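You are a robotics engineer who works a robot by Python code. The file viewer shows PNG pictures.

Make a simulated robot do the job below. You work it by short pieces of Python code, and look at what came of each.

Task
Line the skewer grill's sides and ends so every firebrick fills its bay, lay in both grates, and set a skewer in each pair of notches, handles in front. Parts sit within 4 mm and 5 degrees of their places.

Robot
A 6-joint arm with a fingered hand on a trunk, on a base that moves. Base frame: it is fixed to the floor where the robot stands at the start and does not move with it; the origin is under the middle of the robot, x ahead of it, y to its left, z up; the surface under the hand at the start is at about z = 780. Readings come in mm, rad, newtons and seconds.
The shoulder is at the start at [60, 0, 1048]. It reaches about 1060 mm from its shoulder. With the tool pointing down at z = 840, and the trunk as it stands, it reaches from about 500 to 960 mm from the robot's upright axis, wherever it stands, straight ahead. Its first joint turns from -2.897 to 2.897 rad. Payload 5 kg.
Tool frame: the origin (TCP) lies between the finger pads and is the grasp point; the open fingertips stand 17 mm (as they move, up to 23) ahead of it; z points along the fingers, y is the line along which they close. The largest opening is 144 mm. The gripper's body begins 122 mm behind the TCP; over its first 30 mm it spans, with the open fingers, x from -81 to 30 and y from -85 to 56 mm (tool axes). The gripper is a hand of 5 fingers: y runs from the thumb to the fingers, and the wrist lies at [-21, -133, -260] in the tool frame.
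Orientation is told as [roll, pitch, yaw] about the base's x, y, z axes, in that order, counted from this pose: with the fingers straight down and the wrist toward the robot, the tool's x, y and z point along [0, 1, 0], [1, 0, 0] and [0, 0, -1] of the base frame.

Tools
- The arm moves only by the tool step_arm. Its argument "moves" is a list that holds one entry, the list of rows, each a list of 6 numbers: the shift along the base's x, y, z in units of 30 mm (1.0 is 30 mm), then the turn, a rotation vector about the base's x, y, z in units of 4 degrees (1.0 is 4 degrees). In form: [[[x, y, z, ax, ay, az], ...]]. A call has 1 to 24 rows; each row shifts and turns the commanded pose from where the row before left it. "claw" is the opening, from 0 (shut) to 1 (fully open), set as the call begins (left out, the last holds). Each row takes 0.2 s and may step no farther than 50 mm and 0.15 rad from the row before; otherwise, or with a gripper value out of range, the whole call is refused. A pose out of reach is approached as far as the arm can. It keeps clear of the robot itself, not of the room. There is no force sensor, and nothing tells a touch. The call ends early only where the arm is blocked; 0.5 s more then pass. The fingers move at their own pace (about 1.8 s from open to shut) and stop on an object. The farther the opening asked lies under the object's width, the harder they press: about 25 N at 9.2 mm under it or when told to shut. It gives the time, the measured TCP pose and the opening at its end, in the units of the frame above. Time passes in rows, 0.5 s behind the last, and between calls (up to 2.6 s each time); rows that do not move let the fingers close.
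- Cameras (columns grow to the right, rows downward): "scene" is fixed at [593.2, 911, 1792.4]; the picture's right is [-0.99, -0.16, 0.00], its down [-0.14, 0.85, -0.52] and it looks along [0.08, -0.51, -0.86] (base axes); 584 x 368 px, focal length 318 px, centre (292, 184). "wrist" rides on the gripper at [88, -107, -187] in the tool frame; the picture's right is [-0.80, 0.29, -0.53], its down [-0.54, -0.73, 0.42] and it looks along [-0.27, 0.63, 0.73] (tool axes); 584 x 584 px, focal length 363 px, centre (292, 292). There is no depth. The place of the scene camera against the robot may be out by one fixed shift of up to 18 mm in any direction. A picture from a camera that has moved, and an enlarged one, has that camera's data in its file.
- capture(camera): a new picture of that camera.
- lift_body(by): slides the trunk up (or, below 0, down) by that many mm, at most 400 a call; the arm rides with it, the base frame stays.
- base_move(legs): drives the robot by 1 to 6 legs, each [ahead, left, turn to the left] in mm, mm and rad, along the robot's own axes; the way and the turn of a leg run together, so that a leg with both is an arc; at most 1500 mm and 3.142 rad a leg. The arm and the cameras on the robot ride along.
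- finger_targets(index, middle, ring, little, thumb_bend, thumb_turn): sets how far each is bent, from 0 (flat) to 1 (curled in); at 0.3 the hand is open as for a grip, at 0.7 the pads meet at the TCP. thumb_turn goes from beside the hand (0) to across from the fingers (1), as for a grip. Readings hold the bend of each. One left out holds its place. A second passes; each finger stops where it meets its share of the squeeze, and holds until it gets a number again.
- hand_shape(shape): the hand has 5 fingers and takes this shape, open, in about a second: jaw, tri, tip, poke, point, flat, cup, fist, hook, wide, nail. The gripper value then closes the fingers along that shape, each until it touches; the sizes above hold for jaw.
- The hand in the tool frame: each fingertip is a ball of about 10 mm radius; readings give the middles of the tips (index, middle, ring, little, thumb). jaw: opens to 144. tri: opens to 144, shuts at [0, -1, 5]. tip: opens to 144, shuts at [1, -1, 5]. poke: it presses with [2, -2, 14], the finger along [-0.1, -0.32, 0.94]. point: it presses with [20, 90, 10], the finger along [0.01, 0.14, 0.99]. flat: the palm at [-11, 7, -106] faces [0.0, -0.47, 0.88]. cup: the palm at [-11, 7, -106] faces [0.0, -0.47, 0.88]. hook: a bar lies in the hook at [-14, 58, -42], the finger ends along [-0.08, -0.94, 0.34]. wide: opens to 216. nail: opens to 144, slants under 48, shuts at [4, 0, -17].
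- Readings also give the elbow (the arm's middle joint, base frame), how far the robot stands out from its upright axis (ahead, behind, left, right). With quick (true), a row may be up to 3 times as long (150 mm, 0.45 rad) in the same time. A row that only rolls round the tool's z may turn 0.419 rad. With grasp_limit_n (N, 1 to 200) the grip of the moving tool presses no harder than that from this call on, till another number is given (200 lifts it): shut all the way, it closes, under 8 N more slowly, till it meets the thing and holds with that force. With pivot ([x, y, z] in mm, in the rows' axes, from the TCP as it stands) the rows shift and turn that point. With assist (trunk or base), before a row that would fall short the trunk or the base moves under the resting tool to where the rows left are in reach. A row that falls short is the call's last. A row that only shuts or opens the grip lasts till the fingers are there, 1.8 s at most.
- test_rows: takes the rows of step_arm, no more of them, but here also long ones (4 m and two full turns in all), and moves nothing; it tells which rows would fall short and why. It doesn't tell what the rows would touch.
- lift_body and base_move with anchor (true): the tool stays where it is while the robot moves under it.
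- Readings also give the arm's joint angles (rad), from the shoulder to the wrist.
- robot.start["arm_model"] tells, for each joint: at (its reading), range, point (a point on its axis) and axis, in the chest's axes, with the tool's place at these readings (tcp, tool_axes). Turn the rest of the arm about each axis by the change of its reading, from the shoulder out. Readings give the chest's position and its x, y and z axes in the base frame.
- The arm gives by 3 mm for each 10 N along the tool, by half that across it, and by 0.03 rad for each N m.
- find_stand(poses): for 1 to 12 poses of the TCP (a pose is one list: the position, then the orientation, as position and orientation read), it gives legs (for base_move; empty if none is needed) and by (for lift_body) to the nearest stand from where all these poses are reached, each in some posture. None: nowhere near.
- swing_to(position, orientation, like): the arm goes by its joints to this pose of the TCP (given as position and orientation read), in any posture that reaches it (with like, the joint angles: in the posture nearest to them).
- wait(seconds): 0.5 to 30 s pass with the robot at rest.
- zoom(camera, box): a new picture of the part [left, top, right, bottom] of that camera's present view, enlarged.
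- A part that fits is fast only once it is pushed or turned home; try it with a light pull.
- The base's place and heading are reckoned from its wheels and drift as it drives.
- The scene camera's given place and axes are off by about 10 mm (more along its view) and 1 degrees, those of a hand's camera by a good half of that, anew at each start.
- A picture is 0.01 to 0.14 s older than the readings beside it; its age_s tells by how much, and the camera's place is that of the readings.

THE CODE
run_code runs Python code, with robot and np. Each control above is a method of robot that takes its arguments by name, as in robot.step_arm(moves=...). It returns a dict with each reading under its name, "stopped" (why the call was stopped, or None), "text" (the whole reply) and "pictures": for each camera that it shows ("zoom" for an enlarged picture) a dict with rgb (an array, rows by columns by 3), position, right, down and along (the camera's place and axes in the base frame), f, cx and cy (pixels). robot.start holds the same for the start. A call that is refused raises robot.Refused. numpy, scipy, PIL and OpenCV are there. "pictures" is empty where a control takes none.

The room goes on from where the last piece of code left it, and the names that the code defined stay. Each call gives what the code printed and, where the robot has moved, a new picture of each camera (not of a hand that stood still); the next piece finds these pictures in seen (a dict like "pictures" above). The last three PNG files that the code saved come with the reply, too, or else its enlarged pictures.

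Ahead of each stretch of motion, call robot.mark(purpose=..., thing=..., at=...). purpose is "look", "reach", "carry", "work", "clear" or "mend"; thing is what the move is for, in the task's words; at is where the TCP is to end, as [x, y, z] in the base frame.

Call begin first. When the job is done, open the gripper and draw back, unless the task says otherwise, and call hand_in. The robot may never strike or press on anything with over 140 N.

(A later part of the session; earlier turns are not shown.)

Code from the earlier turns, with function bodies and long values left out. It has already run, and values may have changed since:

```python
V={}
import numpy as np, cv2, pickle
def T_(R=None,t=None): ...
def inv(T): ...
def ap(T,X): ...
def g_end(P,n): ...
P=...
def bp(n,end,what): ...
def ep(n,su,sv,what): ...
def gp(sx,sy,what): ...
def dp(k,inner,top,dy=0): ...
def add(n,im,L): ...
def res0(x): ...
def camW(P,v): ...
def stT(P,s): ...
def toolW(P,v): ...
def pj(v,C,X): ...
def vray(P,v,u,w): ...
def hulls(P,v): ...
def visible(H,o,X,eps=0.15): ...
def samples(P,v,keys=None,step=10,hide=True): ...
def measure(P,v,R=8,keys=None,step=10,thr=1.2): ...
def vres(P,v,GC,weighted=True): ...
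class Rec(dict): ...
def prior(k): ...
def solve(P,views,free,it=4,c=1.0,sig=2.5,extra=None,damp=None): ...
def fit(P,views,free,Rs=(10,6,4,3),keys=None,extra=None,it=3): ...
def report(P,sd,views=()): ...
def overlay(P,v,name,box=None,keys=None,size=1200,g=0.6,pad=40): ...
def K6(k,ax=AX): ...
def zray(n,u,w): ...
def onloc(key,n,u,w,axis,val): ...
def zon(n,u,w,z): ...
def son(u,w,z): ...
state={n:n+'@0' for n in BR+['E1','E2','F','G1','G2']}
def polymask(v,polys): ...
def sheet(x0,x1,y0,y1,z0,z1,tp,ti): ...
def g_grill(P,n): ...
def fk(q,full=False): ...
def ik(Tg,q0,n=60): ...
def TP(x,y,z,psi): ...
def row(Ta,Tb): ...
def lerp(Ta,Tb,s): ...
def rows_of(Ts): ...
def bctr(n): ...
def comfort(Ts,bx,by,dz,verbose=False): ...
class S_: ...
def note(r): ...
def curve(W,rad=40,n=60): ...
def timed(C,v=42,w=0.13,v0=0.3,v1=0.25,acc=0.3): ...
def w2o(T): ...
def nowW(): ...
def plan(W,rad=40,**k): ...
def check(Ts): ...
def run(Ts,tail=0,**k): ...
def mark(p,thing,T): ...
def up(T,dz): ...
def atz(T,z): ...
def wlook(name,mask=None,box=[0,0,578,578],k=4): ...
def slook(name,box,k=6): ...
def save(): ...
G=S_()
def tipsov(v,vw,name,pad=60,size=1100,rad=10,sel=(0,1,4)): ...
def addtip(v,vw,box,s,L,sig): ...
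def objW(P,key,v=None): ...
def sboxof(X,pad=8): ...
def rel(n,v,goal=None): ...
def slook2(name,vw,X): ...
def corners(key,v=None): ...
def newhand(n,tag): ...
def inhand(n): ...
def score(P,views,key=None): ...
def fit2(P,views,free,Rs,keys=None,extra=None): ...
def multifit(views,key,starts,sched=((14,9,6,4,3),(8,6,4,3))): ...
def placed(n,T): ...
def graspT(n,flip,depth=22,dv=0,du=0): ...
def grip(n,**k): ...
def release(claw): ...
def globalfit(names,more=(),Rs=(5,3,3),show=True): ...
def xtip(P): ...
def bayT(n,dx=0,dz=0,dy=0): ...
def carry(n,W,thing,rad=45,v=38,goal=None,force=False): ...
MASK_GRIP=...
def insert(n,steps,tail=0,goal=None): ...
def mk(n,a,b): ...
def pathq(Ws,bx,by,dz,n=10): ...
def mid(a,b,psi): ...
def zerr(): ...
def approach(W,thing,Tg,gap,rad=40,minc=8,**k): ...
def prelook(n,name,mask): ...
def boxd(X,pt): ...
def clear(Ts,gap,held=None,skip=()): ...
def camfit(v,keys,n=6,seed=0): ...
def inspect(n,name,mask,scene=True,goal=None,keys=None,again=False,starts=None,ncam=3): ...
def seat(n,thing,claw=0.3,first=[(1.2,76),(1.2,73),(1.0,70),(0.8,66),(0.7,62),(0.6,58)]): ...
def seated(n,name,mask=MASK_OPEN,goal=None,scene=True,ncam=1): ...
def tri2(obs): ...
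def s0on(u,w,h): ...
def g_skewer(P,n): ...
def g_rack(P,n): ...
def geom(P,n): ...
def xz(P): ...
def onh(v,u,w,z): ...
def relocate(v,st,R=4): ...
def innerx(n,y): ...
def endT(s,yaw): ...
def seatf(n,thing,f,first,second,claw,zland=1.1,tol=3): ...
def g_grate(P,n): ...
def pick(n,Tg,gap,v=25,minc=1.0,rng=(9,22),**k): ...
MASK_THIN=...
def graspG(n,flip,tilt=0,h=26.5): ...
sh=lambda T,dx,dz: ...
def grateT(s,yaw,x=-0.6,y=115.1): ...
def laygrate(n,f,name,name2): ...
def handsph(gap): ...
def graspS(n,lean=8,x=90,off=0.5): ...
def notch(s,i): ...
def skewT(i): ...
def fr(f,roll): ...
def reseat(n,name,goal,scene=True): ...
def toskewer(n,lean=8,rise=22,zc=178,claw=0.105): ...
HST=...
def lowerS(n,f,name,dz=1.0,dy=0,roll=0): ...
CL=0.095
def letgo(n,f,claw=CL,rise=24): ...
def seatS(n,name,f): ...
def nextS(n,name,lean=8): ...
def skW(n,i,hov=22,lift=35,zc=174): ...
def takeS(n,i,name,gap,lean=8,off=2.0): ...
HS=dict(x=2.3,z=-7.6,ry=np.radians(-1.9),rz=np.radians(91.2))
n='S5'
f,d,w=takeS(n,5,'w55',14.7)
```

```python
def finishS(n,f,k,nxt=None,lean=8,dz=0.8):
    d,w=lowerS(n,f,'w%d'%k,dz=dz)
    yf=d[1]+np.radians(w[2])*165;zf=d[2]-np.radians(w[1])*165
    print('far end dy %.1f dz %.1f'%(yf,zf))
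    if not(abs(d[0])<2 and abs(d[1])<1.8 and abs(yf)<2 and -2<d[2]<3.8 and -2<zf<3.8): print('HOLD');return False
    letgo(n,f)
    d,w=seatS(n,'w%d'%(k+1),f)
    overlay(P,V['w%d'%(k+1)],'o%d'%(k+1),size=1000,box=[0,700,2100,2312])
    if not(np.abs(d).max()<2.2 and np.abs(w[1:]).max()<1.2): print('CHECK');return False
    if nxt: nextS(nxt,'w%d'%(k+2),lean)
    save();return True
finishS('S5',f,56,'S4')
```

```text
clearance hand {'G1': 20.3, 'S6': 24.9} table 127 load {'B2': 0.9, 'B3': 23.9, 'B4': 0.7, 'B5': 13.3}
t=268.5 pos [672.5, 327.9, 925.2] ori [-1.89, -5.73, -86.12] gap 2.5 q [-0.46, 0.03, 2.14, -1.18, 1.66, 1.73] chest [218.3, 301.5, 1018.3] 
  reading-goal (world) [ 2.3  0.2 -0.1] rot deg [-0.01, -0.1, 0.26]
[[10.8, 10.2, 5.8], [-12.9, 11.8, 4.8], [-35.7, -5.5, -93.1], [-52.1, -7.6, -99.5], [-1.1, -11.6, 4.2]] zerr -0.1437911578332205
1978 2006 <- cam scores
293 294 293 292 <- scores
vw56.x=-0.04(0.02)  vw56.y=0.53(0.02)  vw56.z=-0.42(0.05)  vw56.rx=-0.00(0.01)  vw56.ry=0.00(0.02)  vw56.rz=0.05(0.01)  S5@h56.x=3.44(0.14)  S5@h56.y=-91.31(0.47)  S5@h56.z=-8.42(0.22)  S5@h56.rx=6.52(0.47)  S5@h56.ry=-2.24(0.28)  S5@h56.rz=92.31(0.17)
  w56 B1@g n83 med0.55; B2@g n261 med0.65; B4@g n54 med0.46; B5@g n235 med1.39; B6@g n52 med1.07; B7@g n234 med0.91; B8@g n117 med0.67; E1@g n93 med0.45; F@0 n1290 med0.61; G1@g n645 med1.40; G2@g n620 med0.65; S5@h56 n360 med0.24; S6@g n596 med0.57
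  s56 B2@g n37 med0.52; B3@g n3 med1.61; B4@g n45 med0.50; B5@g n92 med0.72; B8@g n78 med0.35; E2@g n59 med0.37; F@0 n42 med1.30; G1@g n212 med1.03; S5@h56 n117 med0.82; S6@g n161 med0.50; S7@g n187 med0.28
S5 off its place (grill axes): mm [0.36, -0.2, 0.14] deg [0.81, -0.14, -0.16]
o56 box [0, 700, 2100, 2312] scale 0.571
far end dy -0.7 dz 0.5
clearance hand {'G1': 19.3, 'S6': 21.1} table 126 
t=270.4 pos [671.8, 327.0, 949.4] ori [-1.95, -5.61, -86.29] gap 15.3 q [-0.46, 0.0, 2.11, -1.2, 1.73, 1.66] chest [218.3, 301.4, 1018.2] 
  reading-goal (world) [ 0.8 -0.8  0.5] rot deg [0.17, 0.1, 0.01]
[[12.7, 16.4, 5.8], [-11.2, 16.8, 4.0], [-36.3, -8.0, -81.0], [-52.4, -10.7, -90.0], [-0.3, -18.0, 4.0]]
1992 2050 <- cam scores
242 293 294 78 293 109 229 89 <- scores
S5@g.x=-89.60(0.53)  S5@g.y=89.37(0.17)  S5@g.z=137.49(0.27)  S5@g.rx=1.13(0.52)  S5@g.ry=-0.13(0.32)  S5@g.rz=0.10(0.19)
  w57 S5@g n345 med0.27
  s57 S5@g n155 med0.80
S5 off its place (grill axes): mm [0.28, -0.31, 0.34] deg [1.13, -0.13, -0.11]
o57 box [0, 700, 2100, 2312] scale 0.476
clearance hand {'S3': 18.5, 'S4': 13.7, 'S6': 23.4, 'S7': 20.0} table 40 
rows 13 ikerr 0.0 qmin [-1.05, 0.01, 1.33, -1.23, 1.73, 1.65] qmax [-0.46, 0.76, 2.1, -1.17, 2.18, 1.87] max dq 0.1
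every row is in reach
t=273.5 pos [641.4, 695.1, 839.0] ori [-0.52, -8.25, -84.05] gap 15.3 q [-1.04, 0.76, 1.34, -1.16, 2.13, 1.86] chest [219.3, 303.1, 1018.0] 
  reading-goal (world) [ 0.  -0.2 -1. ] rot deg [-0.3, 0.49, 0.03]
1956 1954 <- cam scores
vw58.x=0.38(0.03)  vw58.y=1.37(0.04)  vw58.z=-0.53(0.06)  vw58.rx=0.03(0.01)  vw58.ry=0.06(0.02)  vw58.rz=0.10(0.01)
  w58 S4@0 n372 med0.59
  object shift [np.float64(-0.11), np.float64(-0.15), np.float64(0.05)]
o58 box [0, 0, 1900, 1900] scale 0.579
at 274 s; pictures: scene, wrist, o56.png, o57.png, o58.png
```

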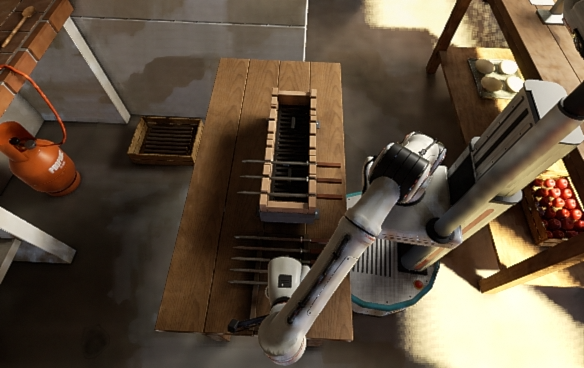

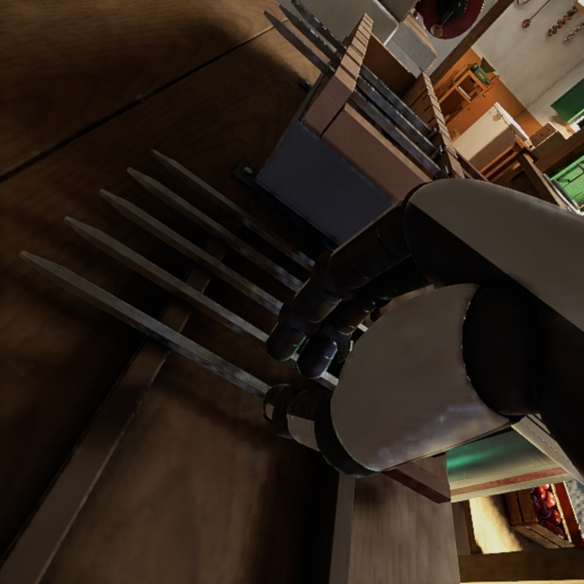

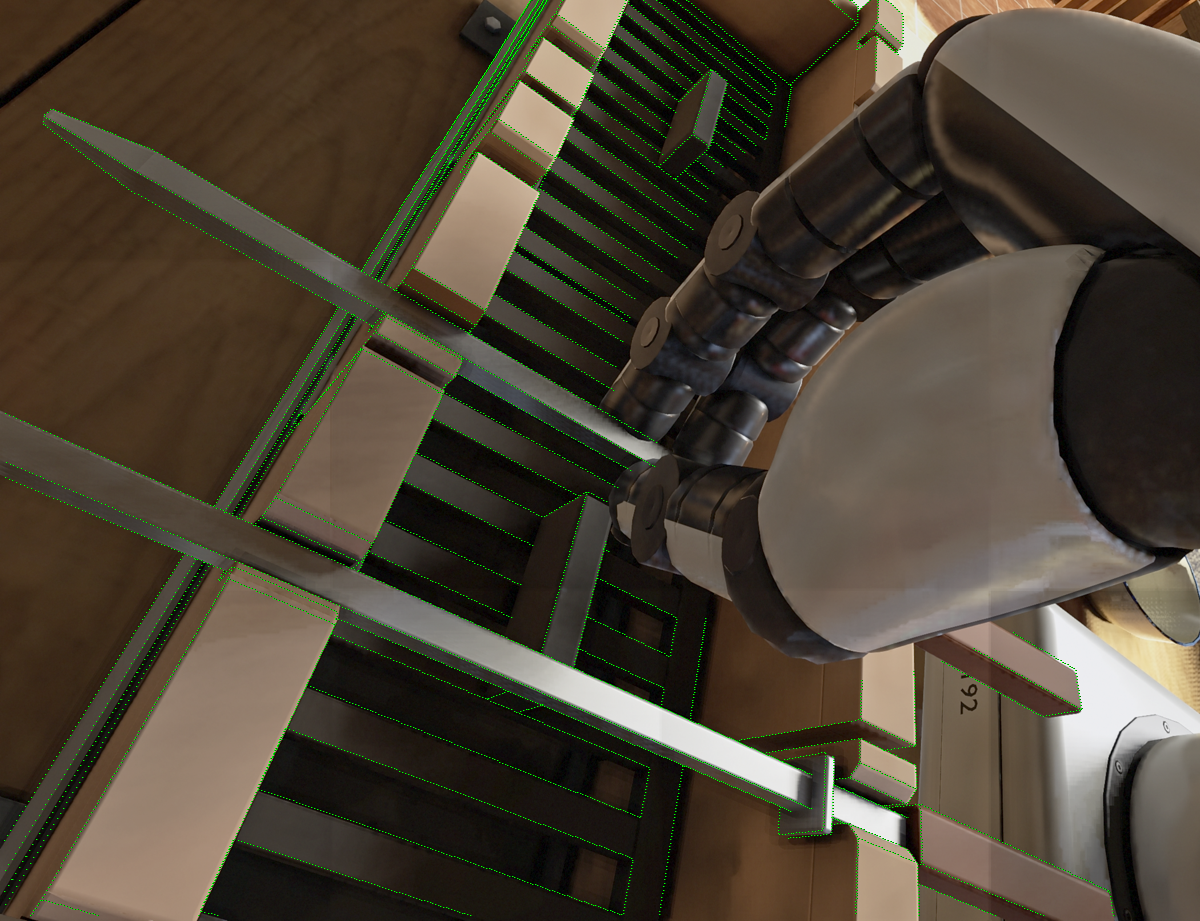

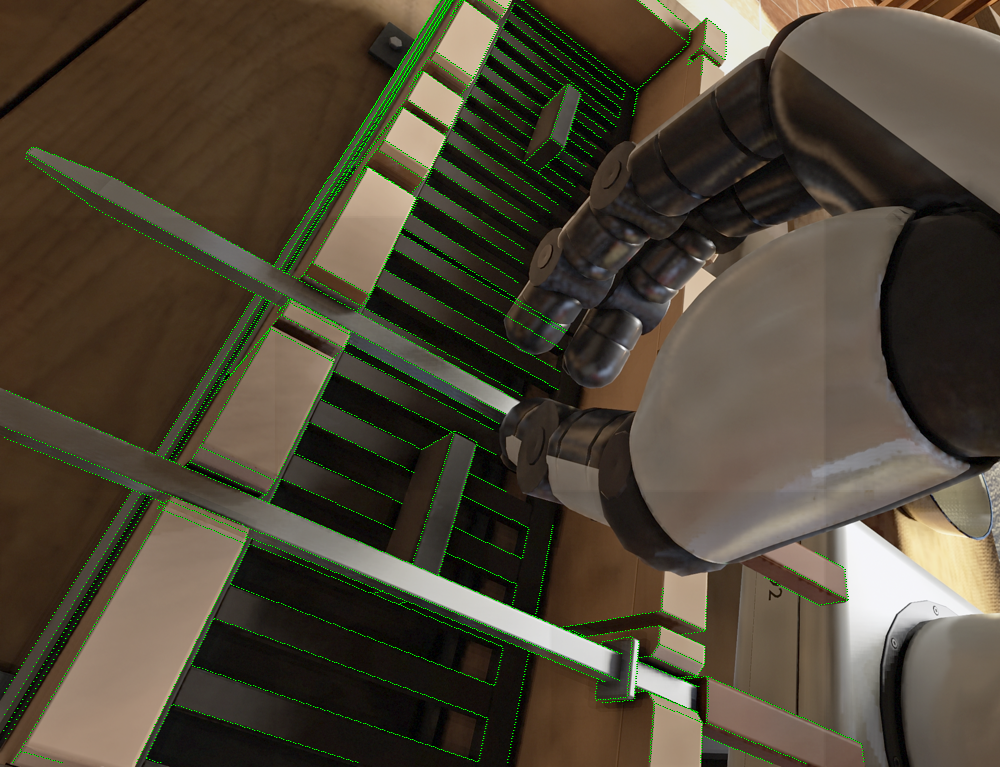

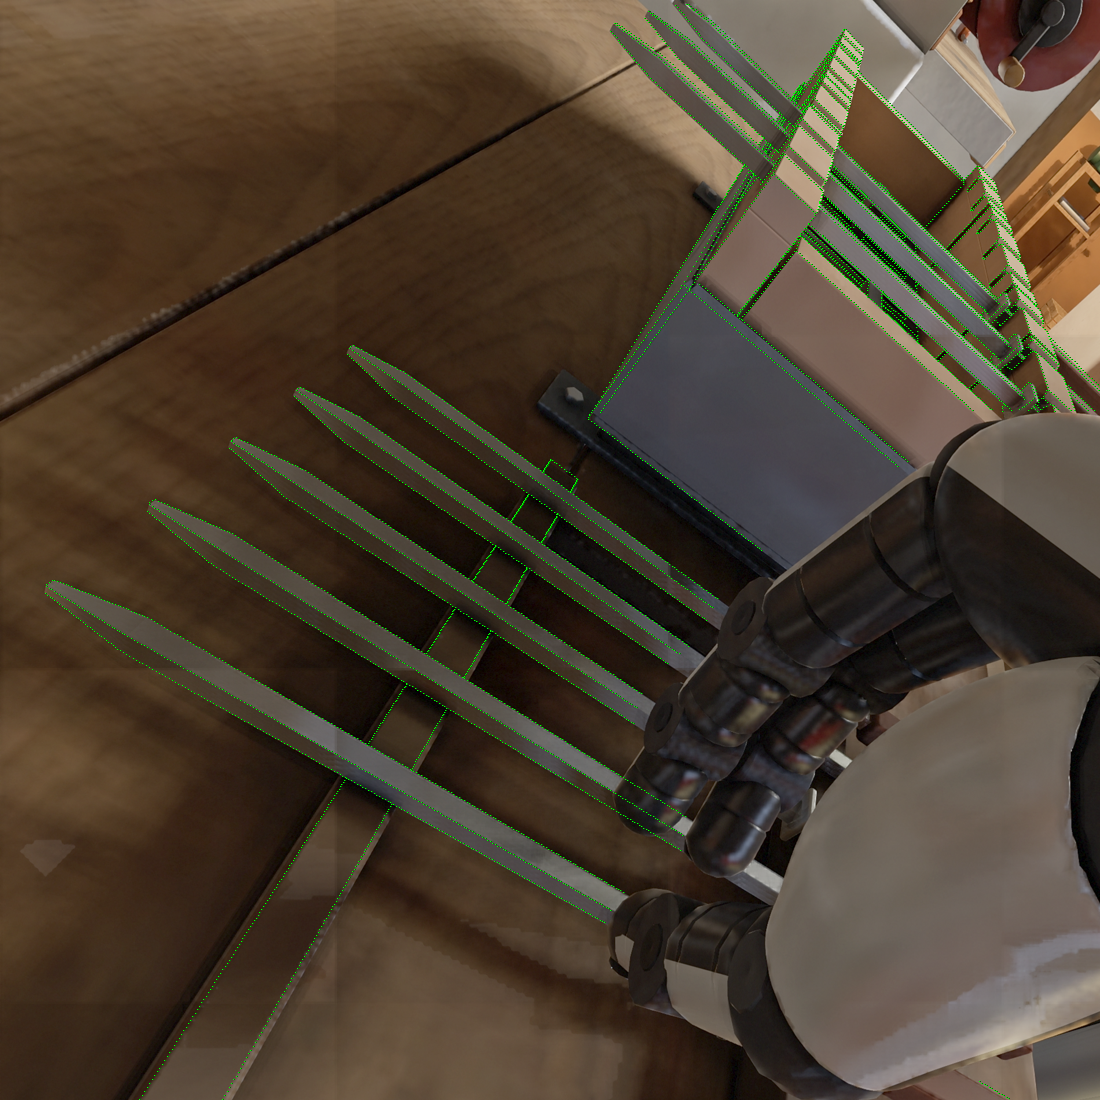

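```python
HS=dict(x=2.8,z=-8.0,ry=np.radians(-2.2),rz=np.radians(91.8))
HST=HST+[(-1,0,0,0,0,-0.011),(1,0,0,0,0,0.011)]
n='S4';f,d,w=takeS(n,4,'w59',15)
```

```text
clearance hand {'S3': 2.9, 'S4': 2.5} table 15 
t=274.7 pos [640.4, 696.4, 815.2] ori [0.06, -8.14, -84.34] gap 15.3 q [-1.05, 0.78, 1.35, -1.13, 2.07, 1.92] chest [219.3, 303.2, 1018.0] 
  reading-goal (world) [-0.8  0.1 -0.4] rot deg [-0.13, -0.06, -0.22]
[[12.7, 16.4, 5.8], [-11.2, 16.8, 4.0], [-36.9, -10.2, -77.8], [-50.9, -11.9, -88.3], [-0.3, -18.0, 4.0]]
t=276.0 pos [640.2, 696.4, 815.1] ori [0.06, -8.14, -84.34] gap 4.8 q [-1.05, 0.78, 1.35, -1.13, 2.07, 1.92] chest [219.3, 303.2, 1017.9] 
[[12.4, 10.2, 5.3], [-11.5, 10.6, 4.7], [-34.6, -10.0, -84.6], [-51.3, -11.8, -93.3], [-0.1, -12.2, 3.4]] [0.7, 0.7, 0.98, 0.99, 0.68, 1.0]
clearance hand {'S5': 17.5, 'S6': 20.4, 'S7': 19.9} table 50 load {'B2': 8.1, 'B3': 6.5, 'B4': 14.0, 'B5': 23.5, 'B8': 16.5, 'S3': 20.0, 'S5': 19.5, 'S6': 20.6, 'S7': 19.6}
rows 15 ikerr 0.0 qmin [-1.05, -0.03, 1.34, -1.25, 1.64, 1.63] qmax [-0.34, 0.78, 2.17, -1.13, 2.13, 1.92] max dq 0.09
every row is in reach
t=279.7 pos [675.7, 269.5, 947.6] ori [-2.01, -8.08, -85.83] gap 4.6 q [-0.35, -0.03, 2.17, -1.25, 1.65, 1.64] chest [218.5, 301.3, 1018.5] 
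  reading-goal (world) [-0.7  0.2  1.4] rot deg [-0.02, 0.05, 0.09]
[[12.4, 10.2, 5.3], [-11.5, 10.6, 4.7], [-35.2, -6.9, -93.1], [-53.2, -7.9, -100.9], [-0.1, -12.2, 3.4]]
1904 1867 1869 <- cam scores
306 223 307 305 306 75 72 304 306 69 <- scores
vw59.x=0.49(0.03)  vw59.y=-0.35(0.02)  vw59.z=-1.36(0.05)  vw59.rx=0.05(0.01)  vw59.ry=-0.24(0.03)  vw59.rz=0.04(0.01)  S4@h59.x=0.79(0.14)  S4@h59.y=-90.05(0.58)  S4@h59.z=-8.57(0.24)  S4@h59.rx=6.52(0.45)  S4@h59.ry=-2.22(0.31)  S4@h59.rz=90.65(0.19)
  w59 B1@g n85 med0.95; B2@g n211 med1.43; B3@g n35 med1.67; B4@g n144 med0.36; B5@g n93 med1.68; B6@g n6 med1.53; B7@g n254 med1.31; E1@g n82 med0.52; F@0 n1360 med0.21; G1@g n523 med1.74; G2@g n526 med0.77; S4@h59 n398 med0.31; S5@g n565 med0.51
  s59 B2@g n72 med0.53; B3@g n46 med0.55; B4@g n52 med0.43; B5@g n61 med0.74; B7@g n18 med0.84; B8@g n45 med0.38; F@0 n18 med0.42; G1@g n230 med0.71; G2@g n87 med1.40; S4@h59 n137 med1.14; S5@g n173 med0.44; S6@g n178 med0.41; S7@g n43 med0.16
S4 off its place (grill axes): mm [0.97, 2.84, 23.88] deg [-1.34, 0.04, -1.14]
o59 box [0, 0, 2312, 2312] scale 0.476
at 280 s; pictures: scene, wrist, o59.png
```

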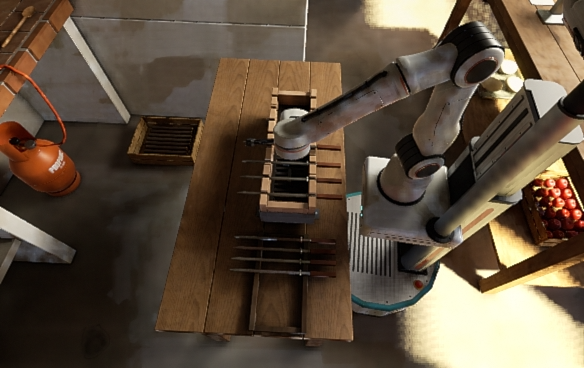

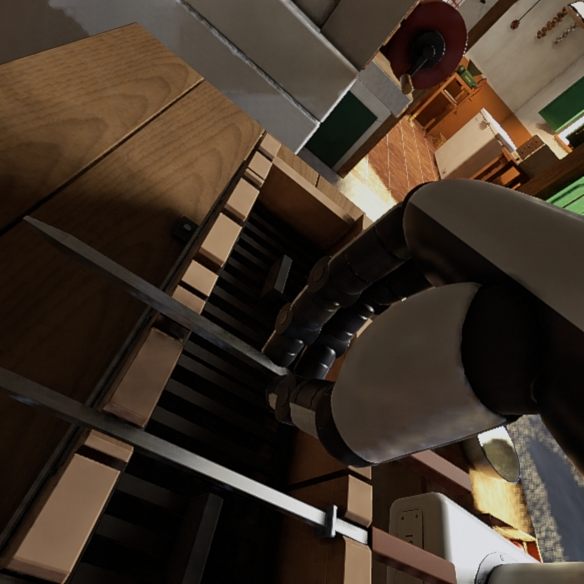

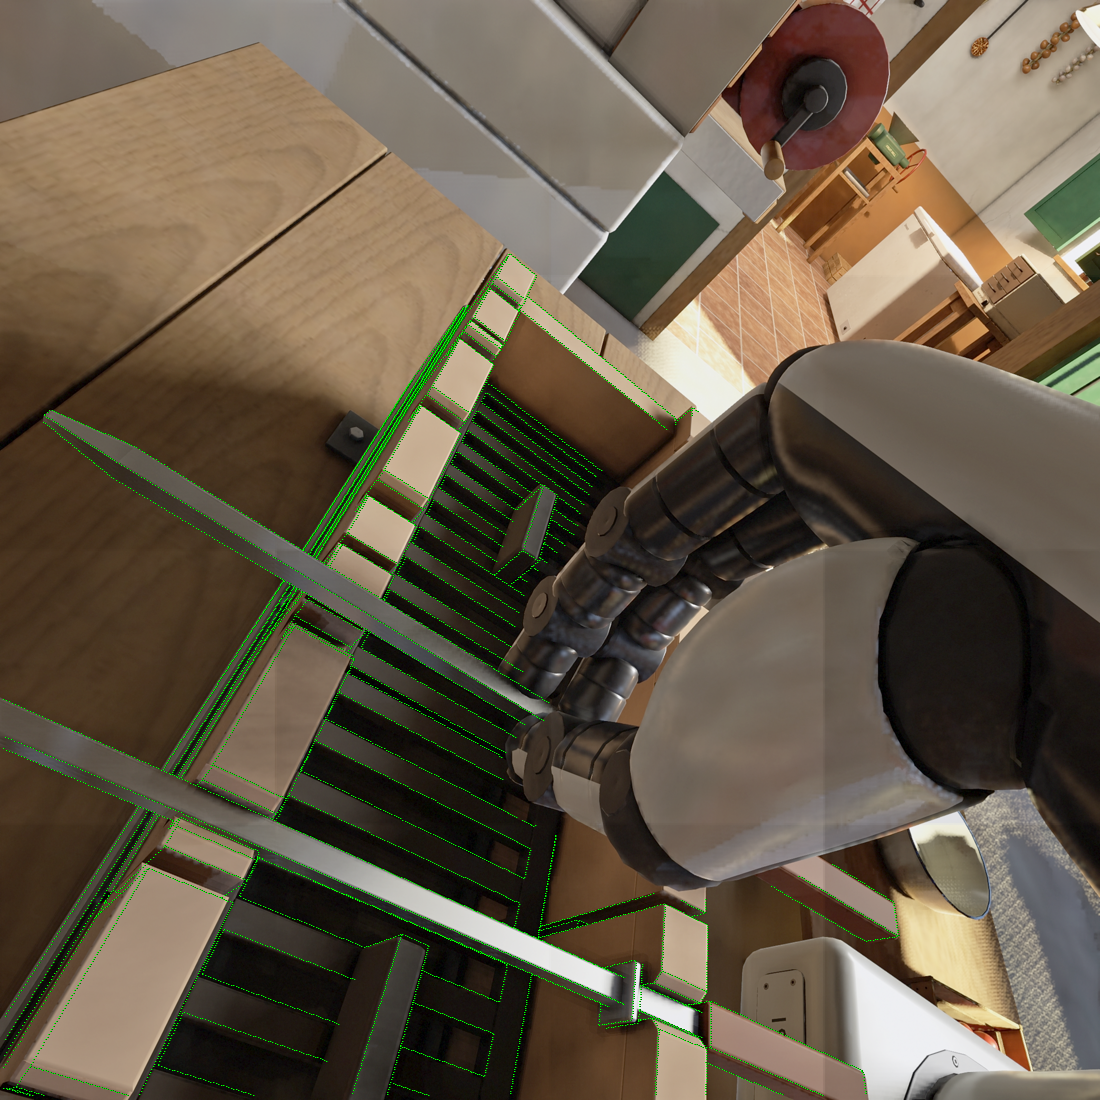

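```python
finishS('S4',f,60,'S3')
```

```text
clearance hand {'S5': 23.0} table 127 load {'B2': 0.8, 'B3': 0.8, 'B4': 23.1}
t=280.8 pos [675.5, 268.2, 924.1] ori [-1.83, -6.65, -84.63] gap 4.6 q [-0.33, -0.02, 2.21, -1.22, 1.55, 1.69] chest [218.5, 301.4, 1018.6] 
  reading-goal (world) [-0.7 -0.8 -1.4] rot deg [-0.08, -0.32, 0.2]
[[12.4, 10.2, 5.3], [-11.2, 10.3, 5.5], [-36.3, -6.8, -93.2], [-53.2, -7.9, -100.9], [-0.1, -12.2, 3.4]] zerr -1.449246849705446
1931 1905 <- cam scores
301 301 300 301 <- scores
vw60.x=0.19(0.02)  vw60.y=-1.01(0.02)  vw60.z=-0.74(0.05)  vw60.rx=0.18(0.01)  vw60.ry=-0.19(0.02)  vw60.rz=0.09(0.01)  S4@h60.x=0.72(0.14)  S4@h60.y=-89.84(0.54)  S4@h60.z=-8.03(0.21)  S4@h60.rx=7.21(0.47)  S4@h60.ry=-1.94(0.30)  S4@h60.rz=90.59(0.19)
  w60 B1@g n87 med0.79; B2@g n224 med1.68; B3@g n32 med1.54; B4@g n155 med0.36; B5@g n100 med1.80; B6@g n3 med0.89; B7@g n256 med1.30; E1@g n83 med0.46; F@0 n1462 med0.42; G1@g n455 med1.61; G2@g n497 med0.78; S4@h60 n373 med0.28; S5@g n588 med0.59; S6@g n1 med0.72
  s60 B2@g n71 med0.47; B3@g n39 med0.69; B4@g n52 med0.40; B5@g n70 med0.69; B7@g n14 med0.67; B8@g n55 med0.43; F@0 n12 med0.35; G1@g n249 med0.70; G2@g n60 med1.40; S4@h60 n141 med1.18; S5@g n171 med0.44; S6@g n178 med0.45; S7@g n161 med0.26
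S4 off its place (grill axes): mm [0.88, -0.49, 1.56] deg [0.61, 0.11, 0.09]
o60 box [0, 700, 2100, 2312] scale 0.571
far end dy -0.2 dz 1.2
clearance hand {'S5': 20.0} table 126 
t=282.9 pos [676.1, 268.3, 947.2] ori [-1.83, -6.65, -84.63] gap 15.9 q [-0.33, -0.06, 2.18, -1.23, 1.61, 1.62] chest [218.5, 301.2, 1018.5] 
  reading-goal (world) [-0.7 -0.4 -2.8] rot deg [-0.02, -0.15, 0.02]
[[13.1, 16.5, 4.4], [-11.7, 17.2, 4.8], [-35.3, -8.8, -79.6], [-52.3, -11.3, -88.6], [0.1, -17.7, 4.1]]
1838 1859 <- cam scores
251 274 275 113 277 111 164 81 <- scores
S4@g.x=-89.79(0.58)  S4@g.y=29.53(0.17)  S4@g.z=137.65(0.25)  S4@g.rx=0.66(0.53)  S4@g.ry=-0.10(0.33)  S4@g.rz=0.14(0.21)
  w61 S4@g n343 med0.26
  s61 S4@g n131 med0.54
S4 off its place (grill axes): mm [-0.75, -1.04, 0.52] deg [0.66, -0.1, 0.24]
o61 box [0, 700, 2100, 2312] scale 0.476
clearance hand {'S2': 18.5, 'S3': 13.7, 'S5': 22.9, 'S6': 20.3, 'S7': 19.8} table 40 
rows 14 ikerr 0.0 qmin [-1.01, -0.05, 1.46, -1.24, 1.62, 1.6] qmax [-0.33, 0.68, 2.17, -1.13, 2.11, 1.92] max dq 0.09
every row is in reach
t=286.1 pos [644.0, 659.4, 837.3] ori [0.29, -8.14, -84.22] gap 16.0 q [-1.02, 0.67, 1.48, -1.13, 2.02, 1.94] chest [218.9, 302.4, 1017.6] 
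  reading-goal (world) [-1.1 -0.2 -2.7] rot deg [-0.11, -0.29, -0.02]
1795 1798 <- cam scores
vw62.x=-0.45(0.02)  vw62.y=0.81(0.04)  vw62.z=0.20(0.06)  vw62.rx=-0.01(0.01)  vw62.ry=0.08(0.02)  vw62.rz=0.12(0.01)
  w62 S3@0 n375 med0.66
  object shift [np.float64(-0.1), np.float64(-0.11), np.float64(0.04)]
o62 box [0, 0, 1900, 1900] scale 0.579
at 286 s; pictures: scene, wrist, o60.png, o61.png, o62.png
```

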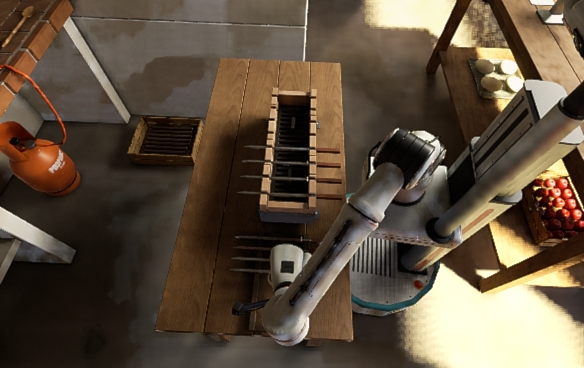

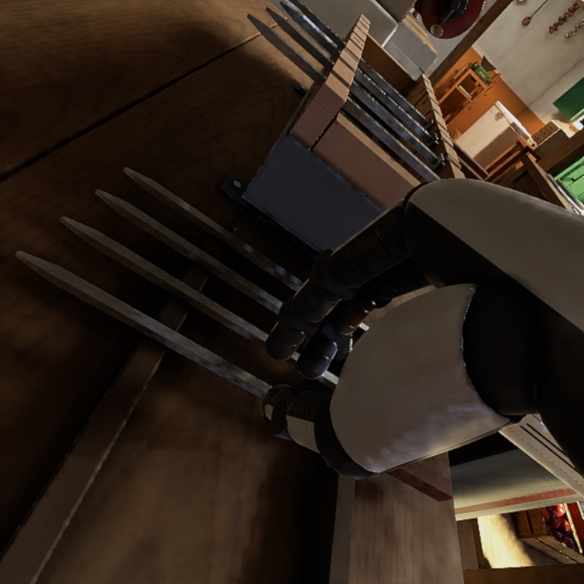

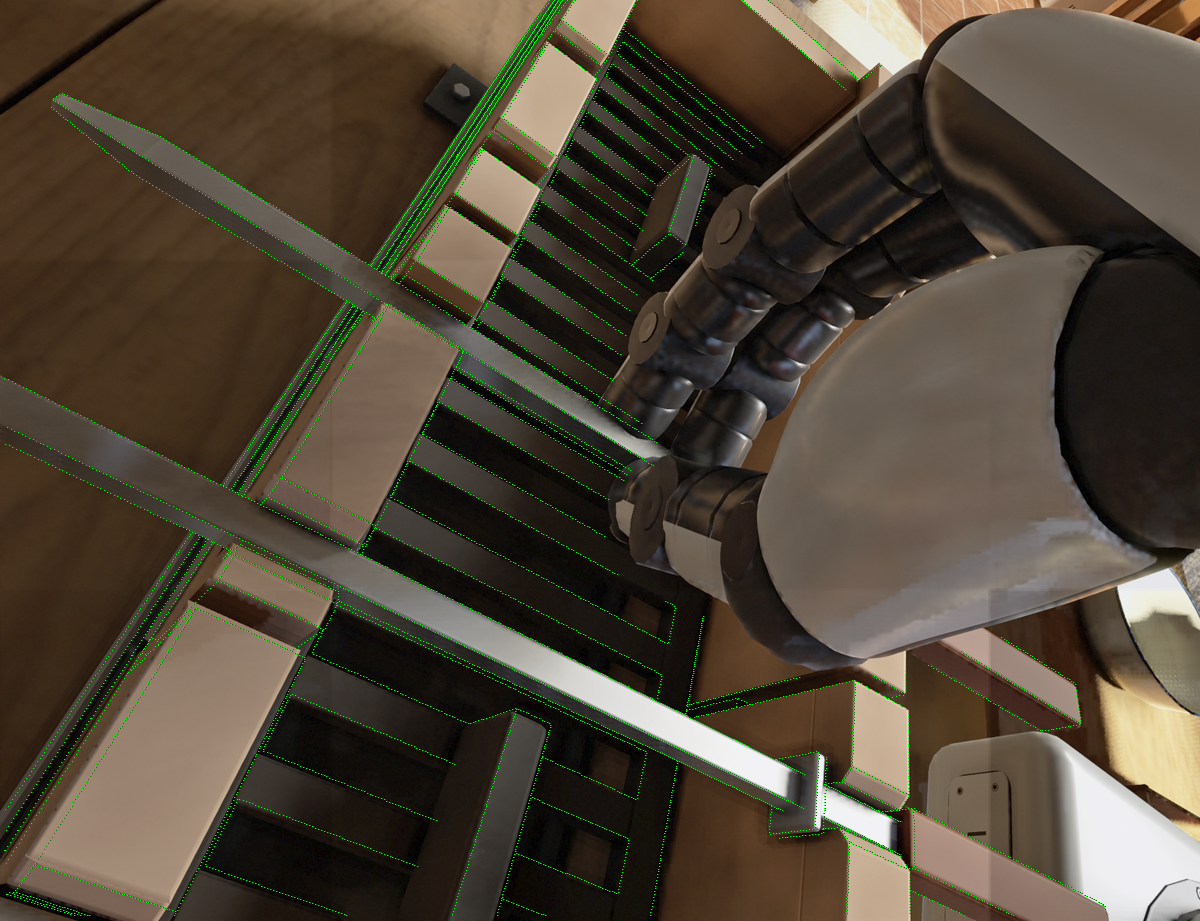

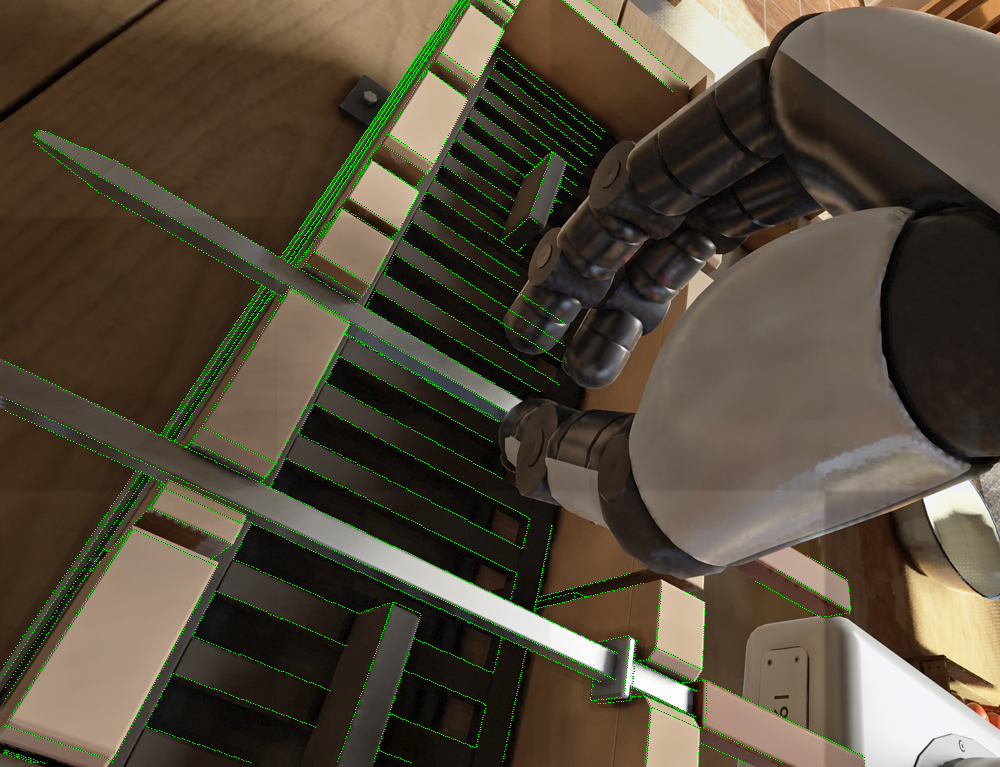

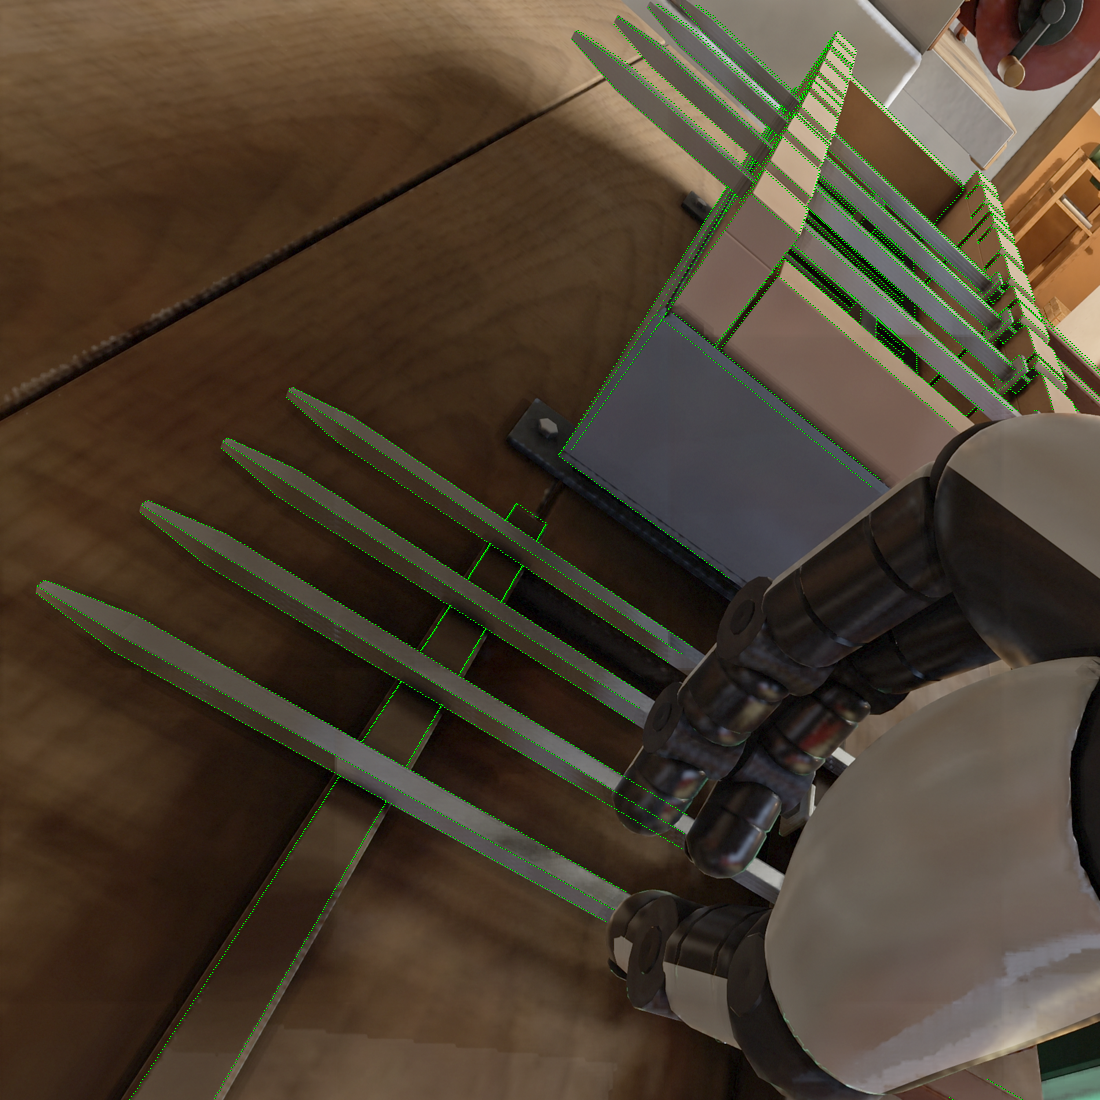

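```python
HS=dict(x=2.2,z=-8.0,ry=np.radians(-2.1),rz=np.radians(91.5))
n='S3';f,d,w=takeS(n,3,'w63',15)
```

```text
clearance hand {'S2': 3.0, 'S3': 2.5} table 15 
t=287.3 pos [646.5, 660.8, 815.3] ori [-0.29, -7.79, -83.82] gap 16.0 q [-1.01, 0.7, 1.48, -1.09, 1.96, 1.96] chest [218.9, 302.4, 1017.6] 
  reading-goal (world) [ 1.6  0.2 -0.3] rot deg [0.18, 0.32, 0.26]
[[13.4, 16.1, 5.2], [-11.7, 17.2, 4.8], [-35.3, -9.5, -78.9], [-52.3, -11.3, -88.6], [0.1, -17.7, 4.1]]
t=288.4 pos [644.9, 661.1, 814.3] ori [-0.29, -7.79, -83.82] gap 5.1 q [-1.01, 0.71, 1.48, -1.09, 1.96, 1.96] chest [218.9, 302.4, 1017.5] 
[[12.7, 9.2, 5.1], [-12.7, 10.0, 4.6], [-34.6, -10.0, -81.9], [-51.2, -11.4, -90.8], [0.5, -13.3, 3.6]] [0.7, 0.7, 0.97, 0.98, 0.68, 1.0]
clearance hand {'S4': 17.6, 'S5': 20.0, 'S6': 20.6, 'S7': 20.1} table 50 load {'B2': 18.6, 'B3': 6.5, 'B4': 18.1, 'B5': 23.7, 'B7': 8.1, 'B8': 16.7, 'S2': 21.3, 'S4': 19.3, 'S5': 20.7, 'S6': 20.0, 'S7': 19.1}
rows 16 ikerr 0.0 qmin [-1.01, -0.06, 1.47, -1.26, 1.52, 1.58] qmax [-0.19, 0.71, 2.19, -1.1, 2.1, 1.97] max dq 0.09
every row is in reach
t=292.3 pos [682.0, 208.4, 945.6] ori [-1.89, -7.68, -85.37] gap 4.2 q [-0.19, -0.06, 2.2, -1.26, 1.52, 1.59] chest [219.6, 300.9, 1018.9] 
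  reading-goal (world) [ 0.  -0.7 -0.7] rot deg [0.37, 0.03, 0.49]
[[11.1, 10.1, 5.6], [-12.7, 10.0, 4.6], [-36.3, -6.9, -93.0], [-51.8, -8.6, -99.7], [0.2, -11.9, 2.4]]
1699 1611 1611 <- cam scores
358 358 361 359 349 359 349 358 359 359 <- scores
vw63.x=-0.28(0.02)  vw63.y=0.00(0.02)  vw63.z=0.39(0.05)  vw63.rx=-0.11(0.02)  vw63.ry=-0.01(0.02)  vw63.rz=-0.02(0.01)  S3@h63.x=2.70(0.22)  S3@h63.y=-92.37(0.40)  S3@h63.z=-10.86(0.40)  S3@h63.rx=6.88(0.44)  S3@h63.ry=-2.40(0.26)  S3@h63.rz=91.51(0.15)
  w63 B1@g n105 med0.58; B2@g n299 med1.06; B3@g n112 med0.47; B7@g n305 med1.16; E1@g n70 med0.17; F@0 n1319 med0.52; G1@g n398 med1.76; G2@g n762 med0.82; S3@h63 n378 med0.34; S4@g n552 med1.22; S5@g n4 med0.21
  s63 B2@g n74 med0.55; B3@g n83 med0.39; B4@g n48 med0.38; B5@g n34 med1.17; B6@g n4 med1.53; B7@g n55 med0.58; B8@g n13 med0.53; F@0 n18 med0.42; G1@g n176 med0.42; G2@g n153 med0.42; S3@h63 n149 med0.40; S4@g n166 med0.41; S5@g n173 med0.38; S6@g n114 med0.41
S3 off its place (grill axes): mm [-2.08, -1.26, 20.17] deg [-0.85, -0.27, 0.37]
o63 box [0, 0, 2312, 2312] scale 0.476
at 292 s; pictures: scene, wrist, o63.png
```

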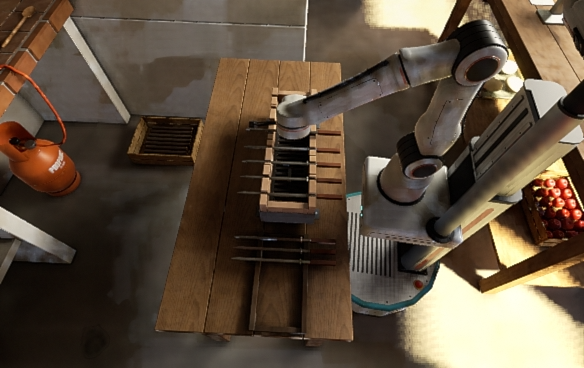

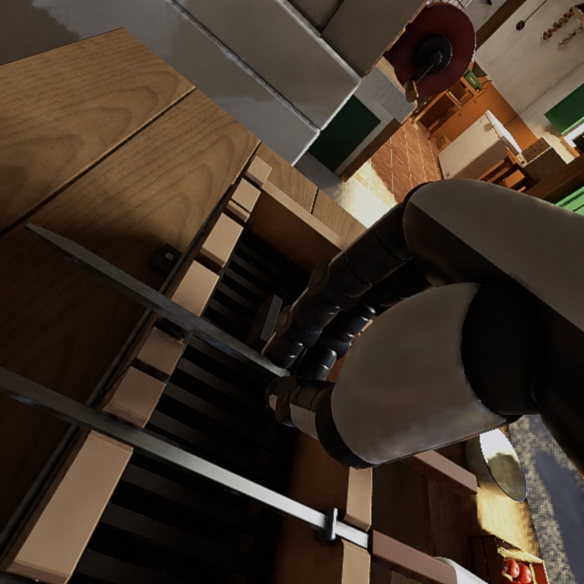

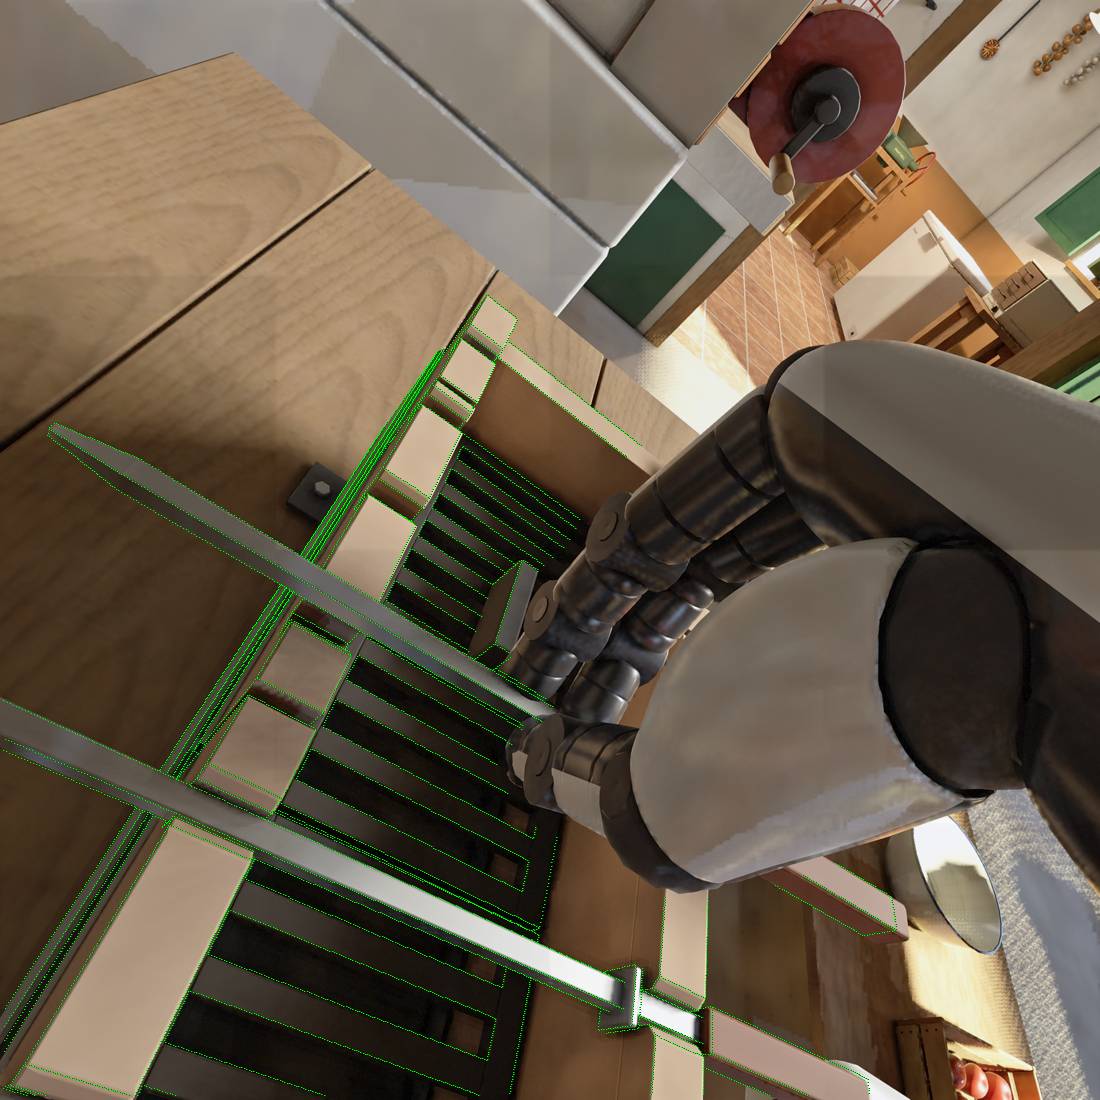

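```python
k=state[n];v=V['w63'];vv=[v,V['s63']]
base={a:P[a] for a in K6(k)}
res=[]
for dy in (-6,-4,-2,0,2,4):
  for dz,dx in ((0,0),(2.5,-2)):
    Q=dict(P);Q[k+'.y']+=dy;Q[k+'.z']+=dz;Q[k+'.x']+=dx
    fit2(Q,vv,K6(k),(14,9,6,4,3),[k]);s=score(Q,vv,k)
    res.append((s,Q));print(dy,dz,'%.0f'%s,[round(Q[a]*(57.3 if '.r' in a else 1),2) for a in K6(k)])
overlay(P,v,'o63a',box=[1500,1650,2150,2312],size=900)
overlay(P,v,'o63b',box=[50,800,450,1100],size=900)
overlay(P,V['s63'],'o63c',keys=[k],size=1200)
```

```text
-6 0 351 [0.51, -92.25, -6.75, 6.73, np.float64(-1.18), np.float64(90.79)]
-6 2.5 350 [0.51, -92.26, -6.74, 6.74, np.float64(-1.19), np.float64(90.8)]
-4 0 359 [2.74, -92.34, -10.93, 6.87, np.float64(-2.41), np.float64(91.52)]
-4 2.5 350 [0.51, -92.25, -6.74, 6.73, np.float64(-1.19), np.float64(90.8)]
-2 0 359 [3.18, -92.33, -11.77, 6.96, np.float64(-2.64), np.float64(91.66)]
-2 2.5 350 [0.51, -92.22, -6.73, 6.72, np.float64(-1.18), np.float64(90.79)]
0 0 358 [3.37, -92.32, -12.13, 7.0, np.float64(-2.74), np.float64(91.72)]
0 2.5 360 [2.38, -92.36, -10.25, 6.82, np.float64(-2.22), np.float64(91.41)]
2 0 358 [3.43, -92.31, -12.24, 7.02, np.float64(-2.77), np.float64(91.74)]
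2 2.5 359 [3.12, -92.33, -11.66, 6.94, np.float64(-2.61), np.float64(91.64)]
4 0 354 [3.7, -92.32, -12.72, 7.08, np.float64(-2.91), np.float64(91.82)]
4 2.5 359 [3.34, -92.33, -12.07, 6.99, np.float64(-2.73), np.float64(91.71)]
o63a box [1500, 1650, 2150, 2312] scale 1.360
o63b box [50, 800, 450, 1100] scale 2.250
o63c box [17, 14, 664, 144] scale 1.855
at 292 s; pictures: o63a.png, o63b.png, o63c.png
```

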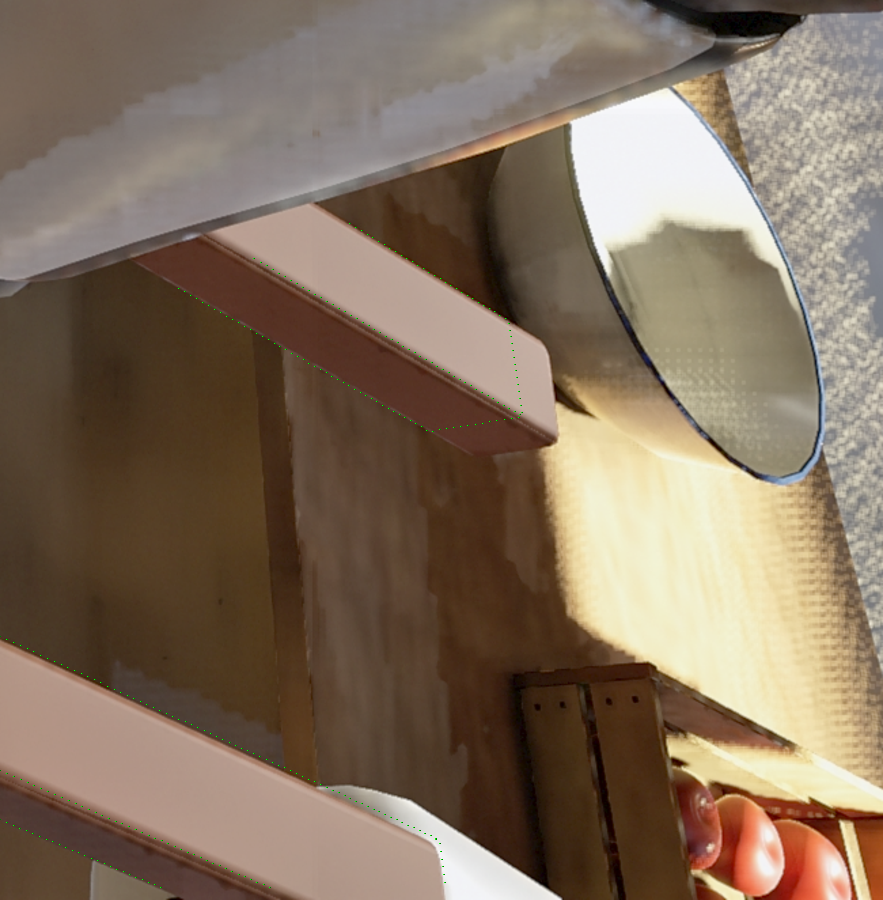

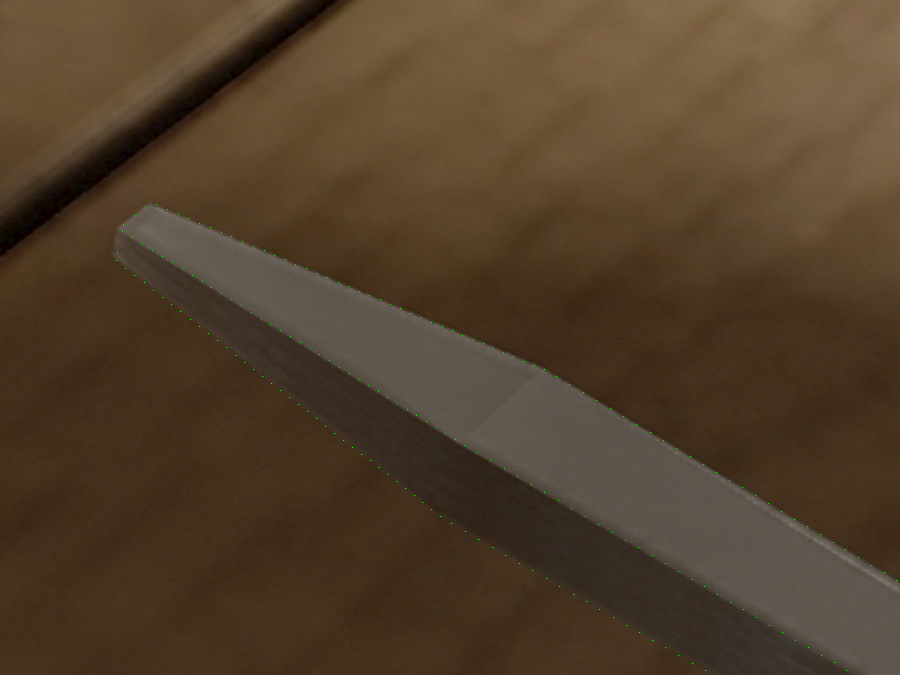

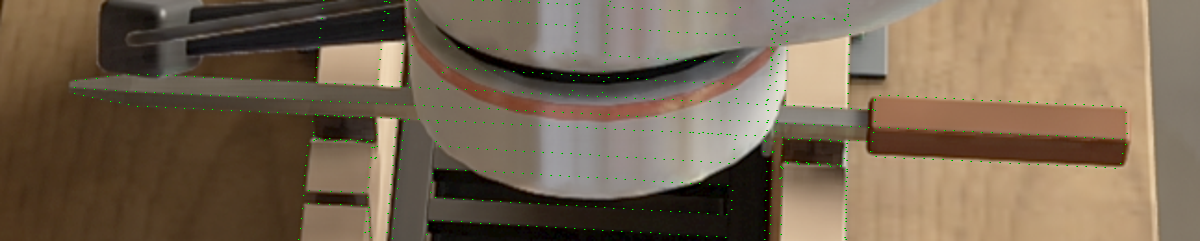

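```python
Q=res[0][1]
overlay(Q,v,'o63a',box=[1500,1650,2150,2312],size=900)
overlay(Q,v,'o63b',box=[50,800,450,1100],size=900)
overlay(Q,V['s63'],'o63c',keys=[k],size=1200)
Pk={a:P[a] for a in K6(k)}
P.update({a:Q[a] for a in K6(k)});rel(n,v,f())
```

```text
o63a box [1500, 1650, 2150, 2312] scale 1.360
o63b box [50, 800, 450, 1100] scale 2.250
o63c box [16, 14, 665, 144] scale 1.849
S3 off its place (grill axes): mm [-1.76, 1.46, 23.94] deg [-1.02, 0.85, -0.43]
at 292 s; pictures: o63a.png, o63b.png, o63c.png
```

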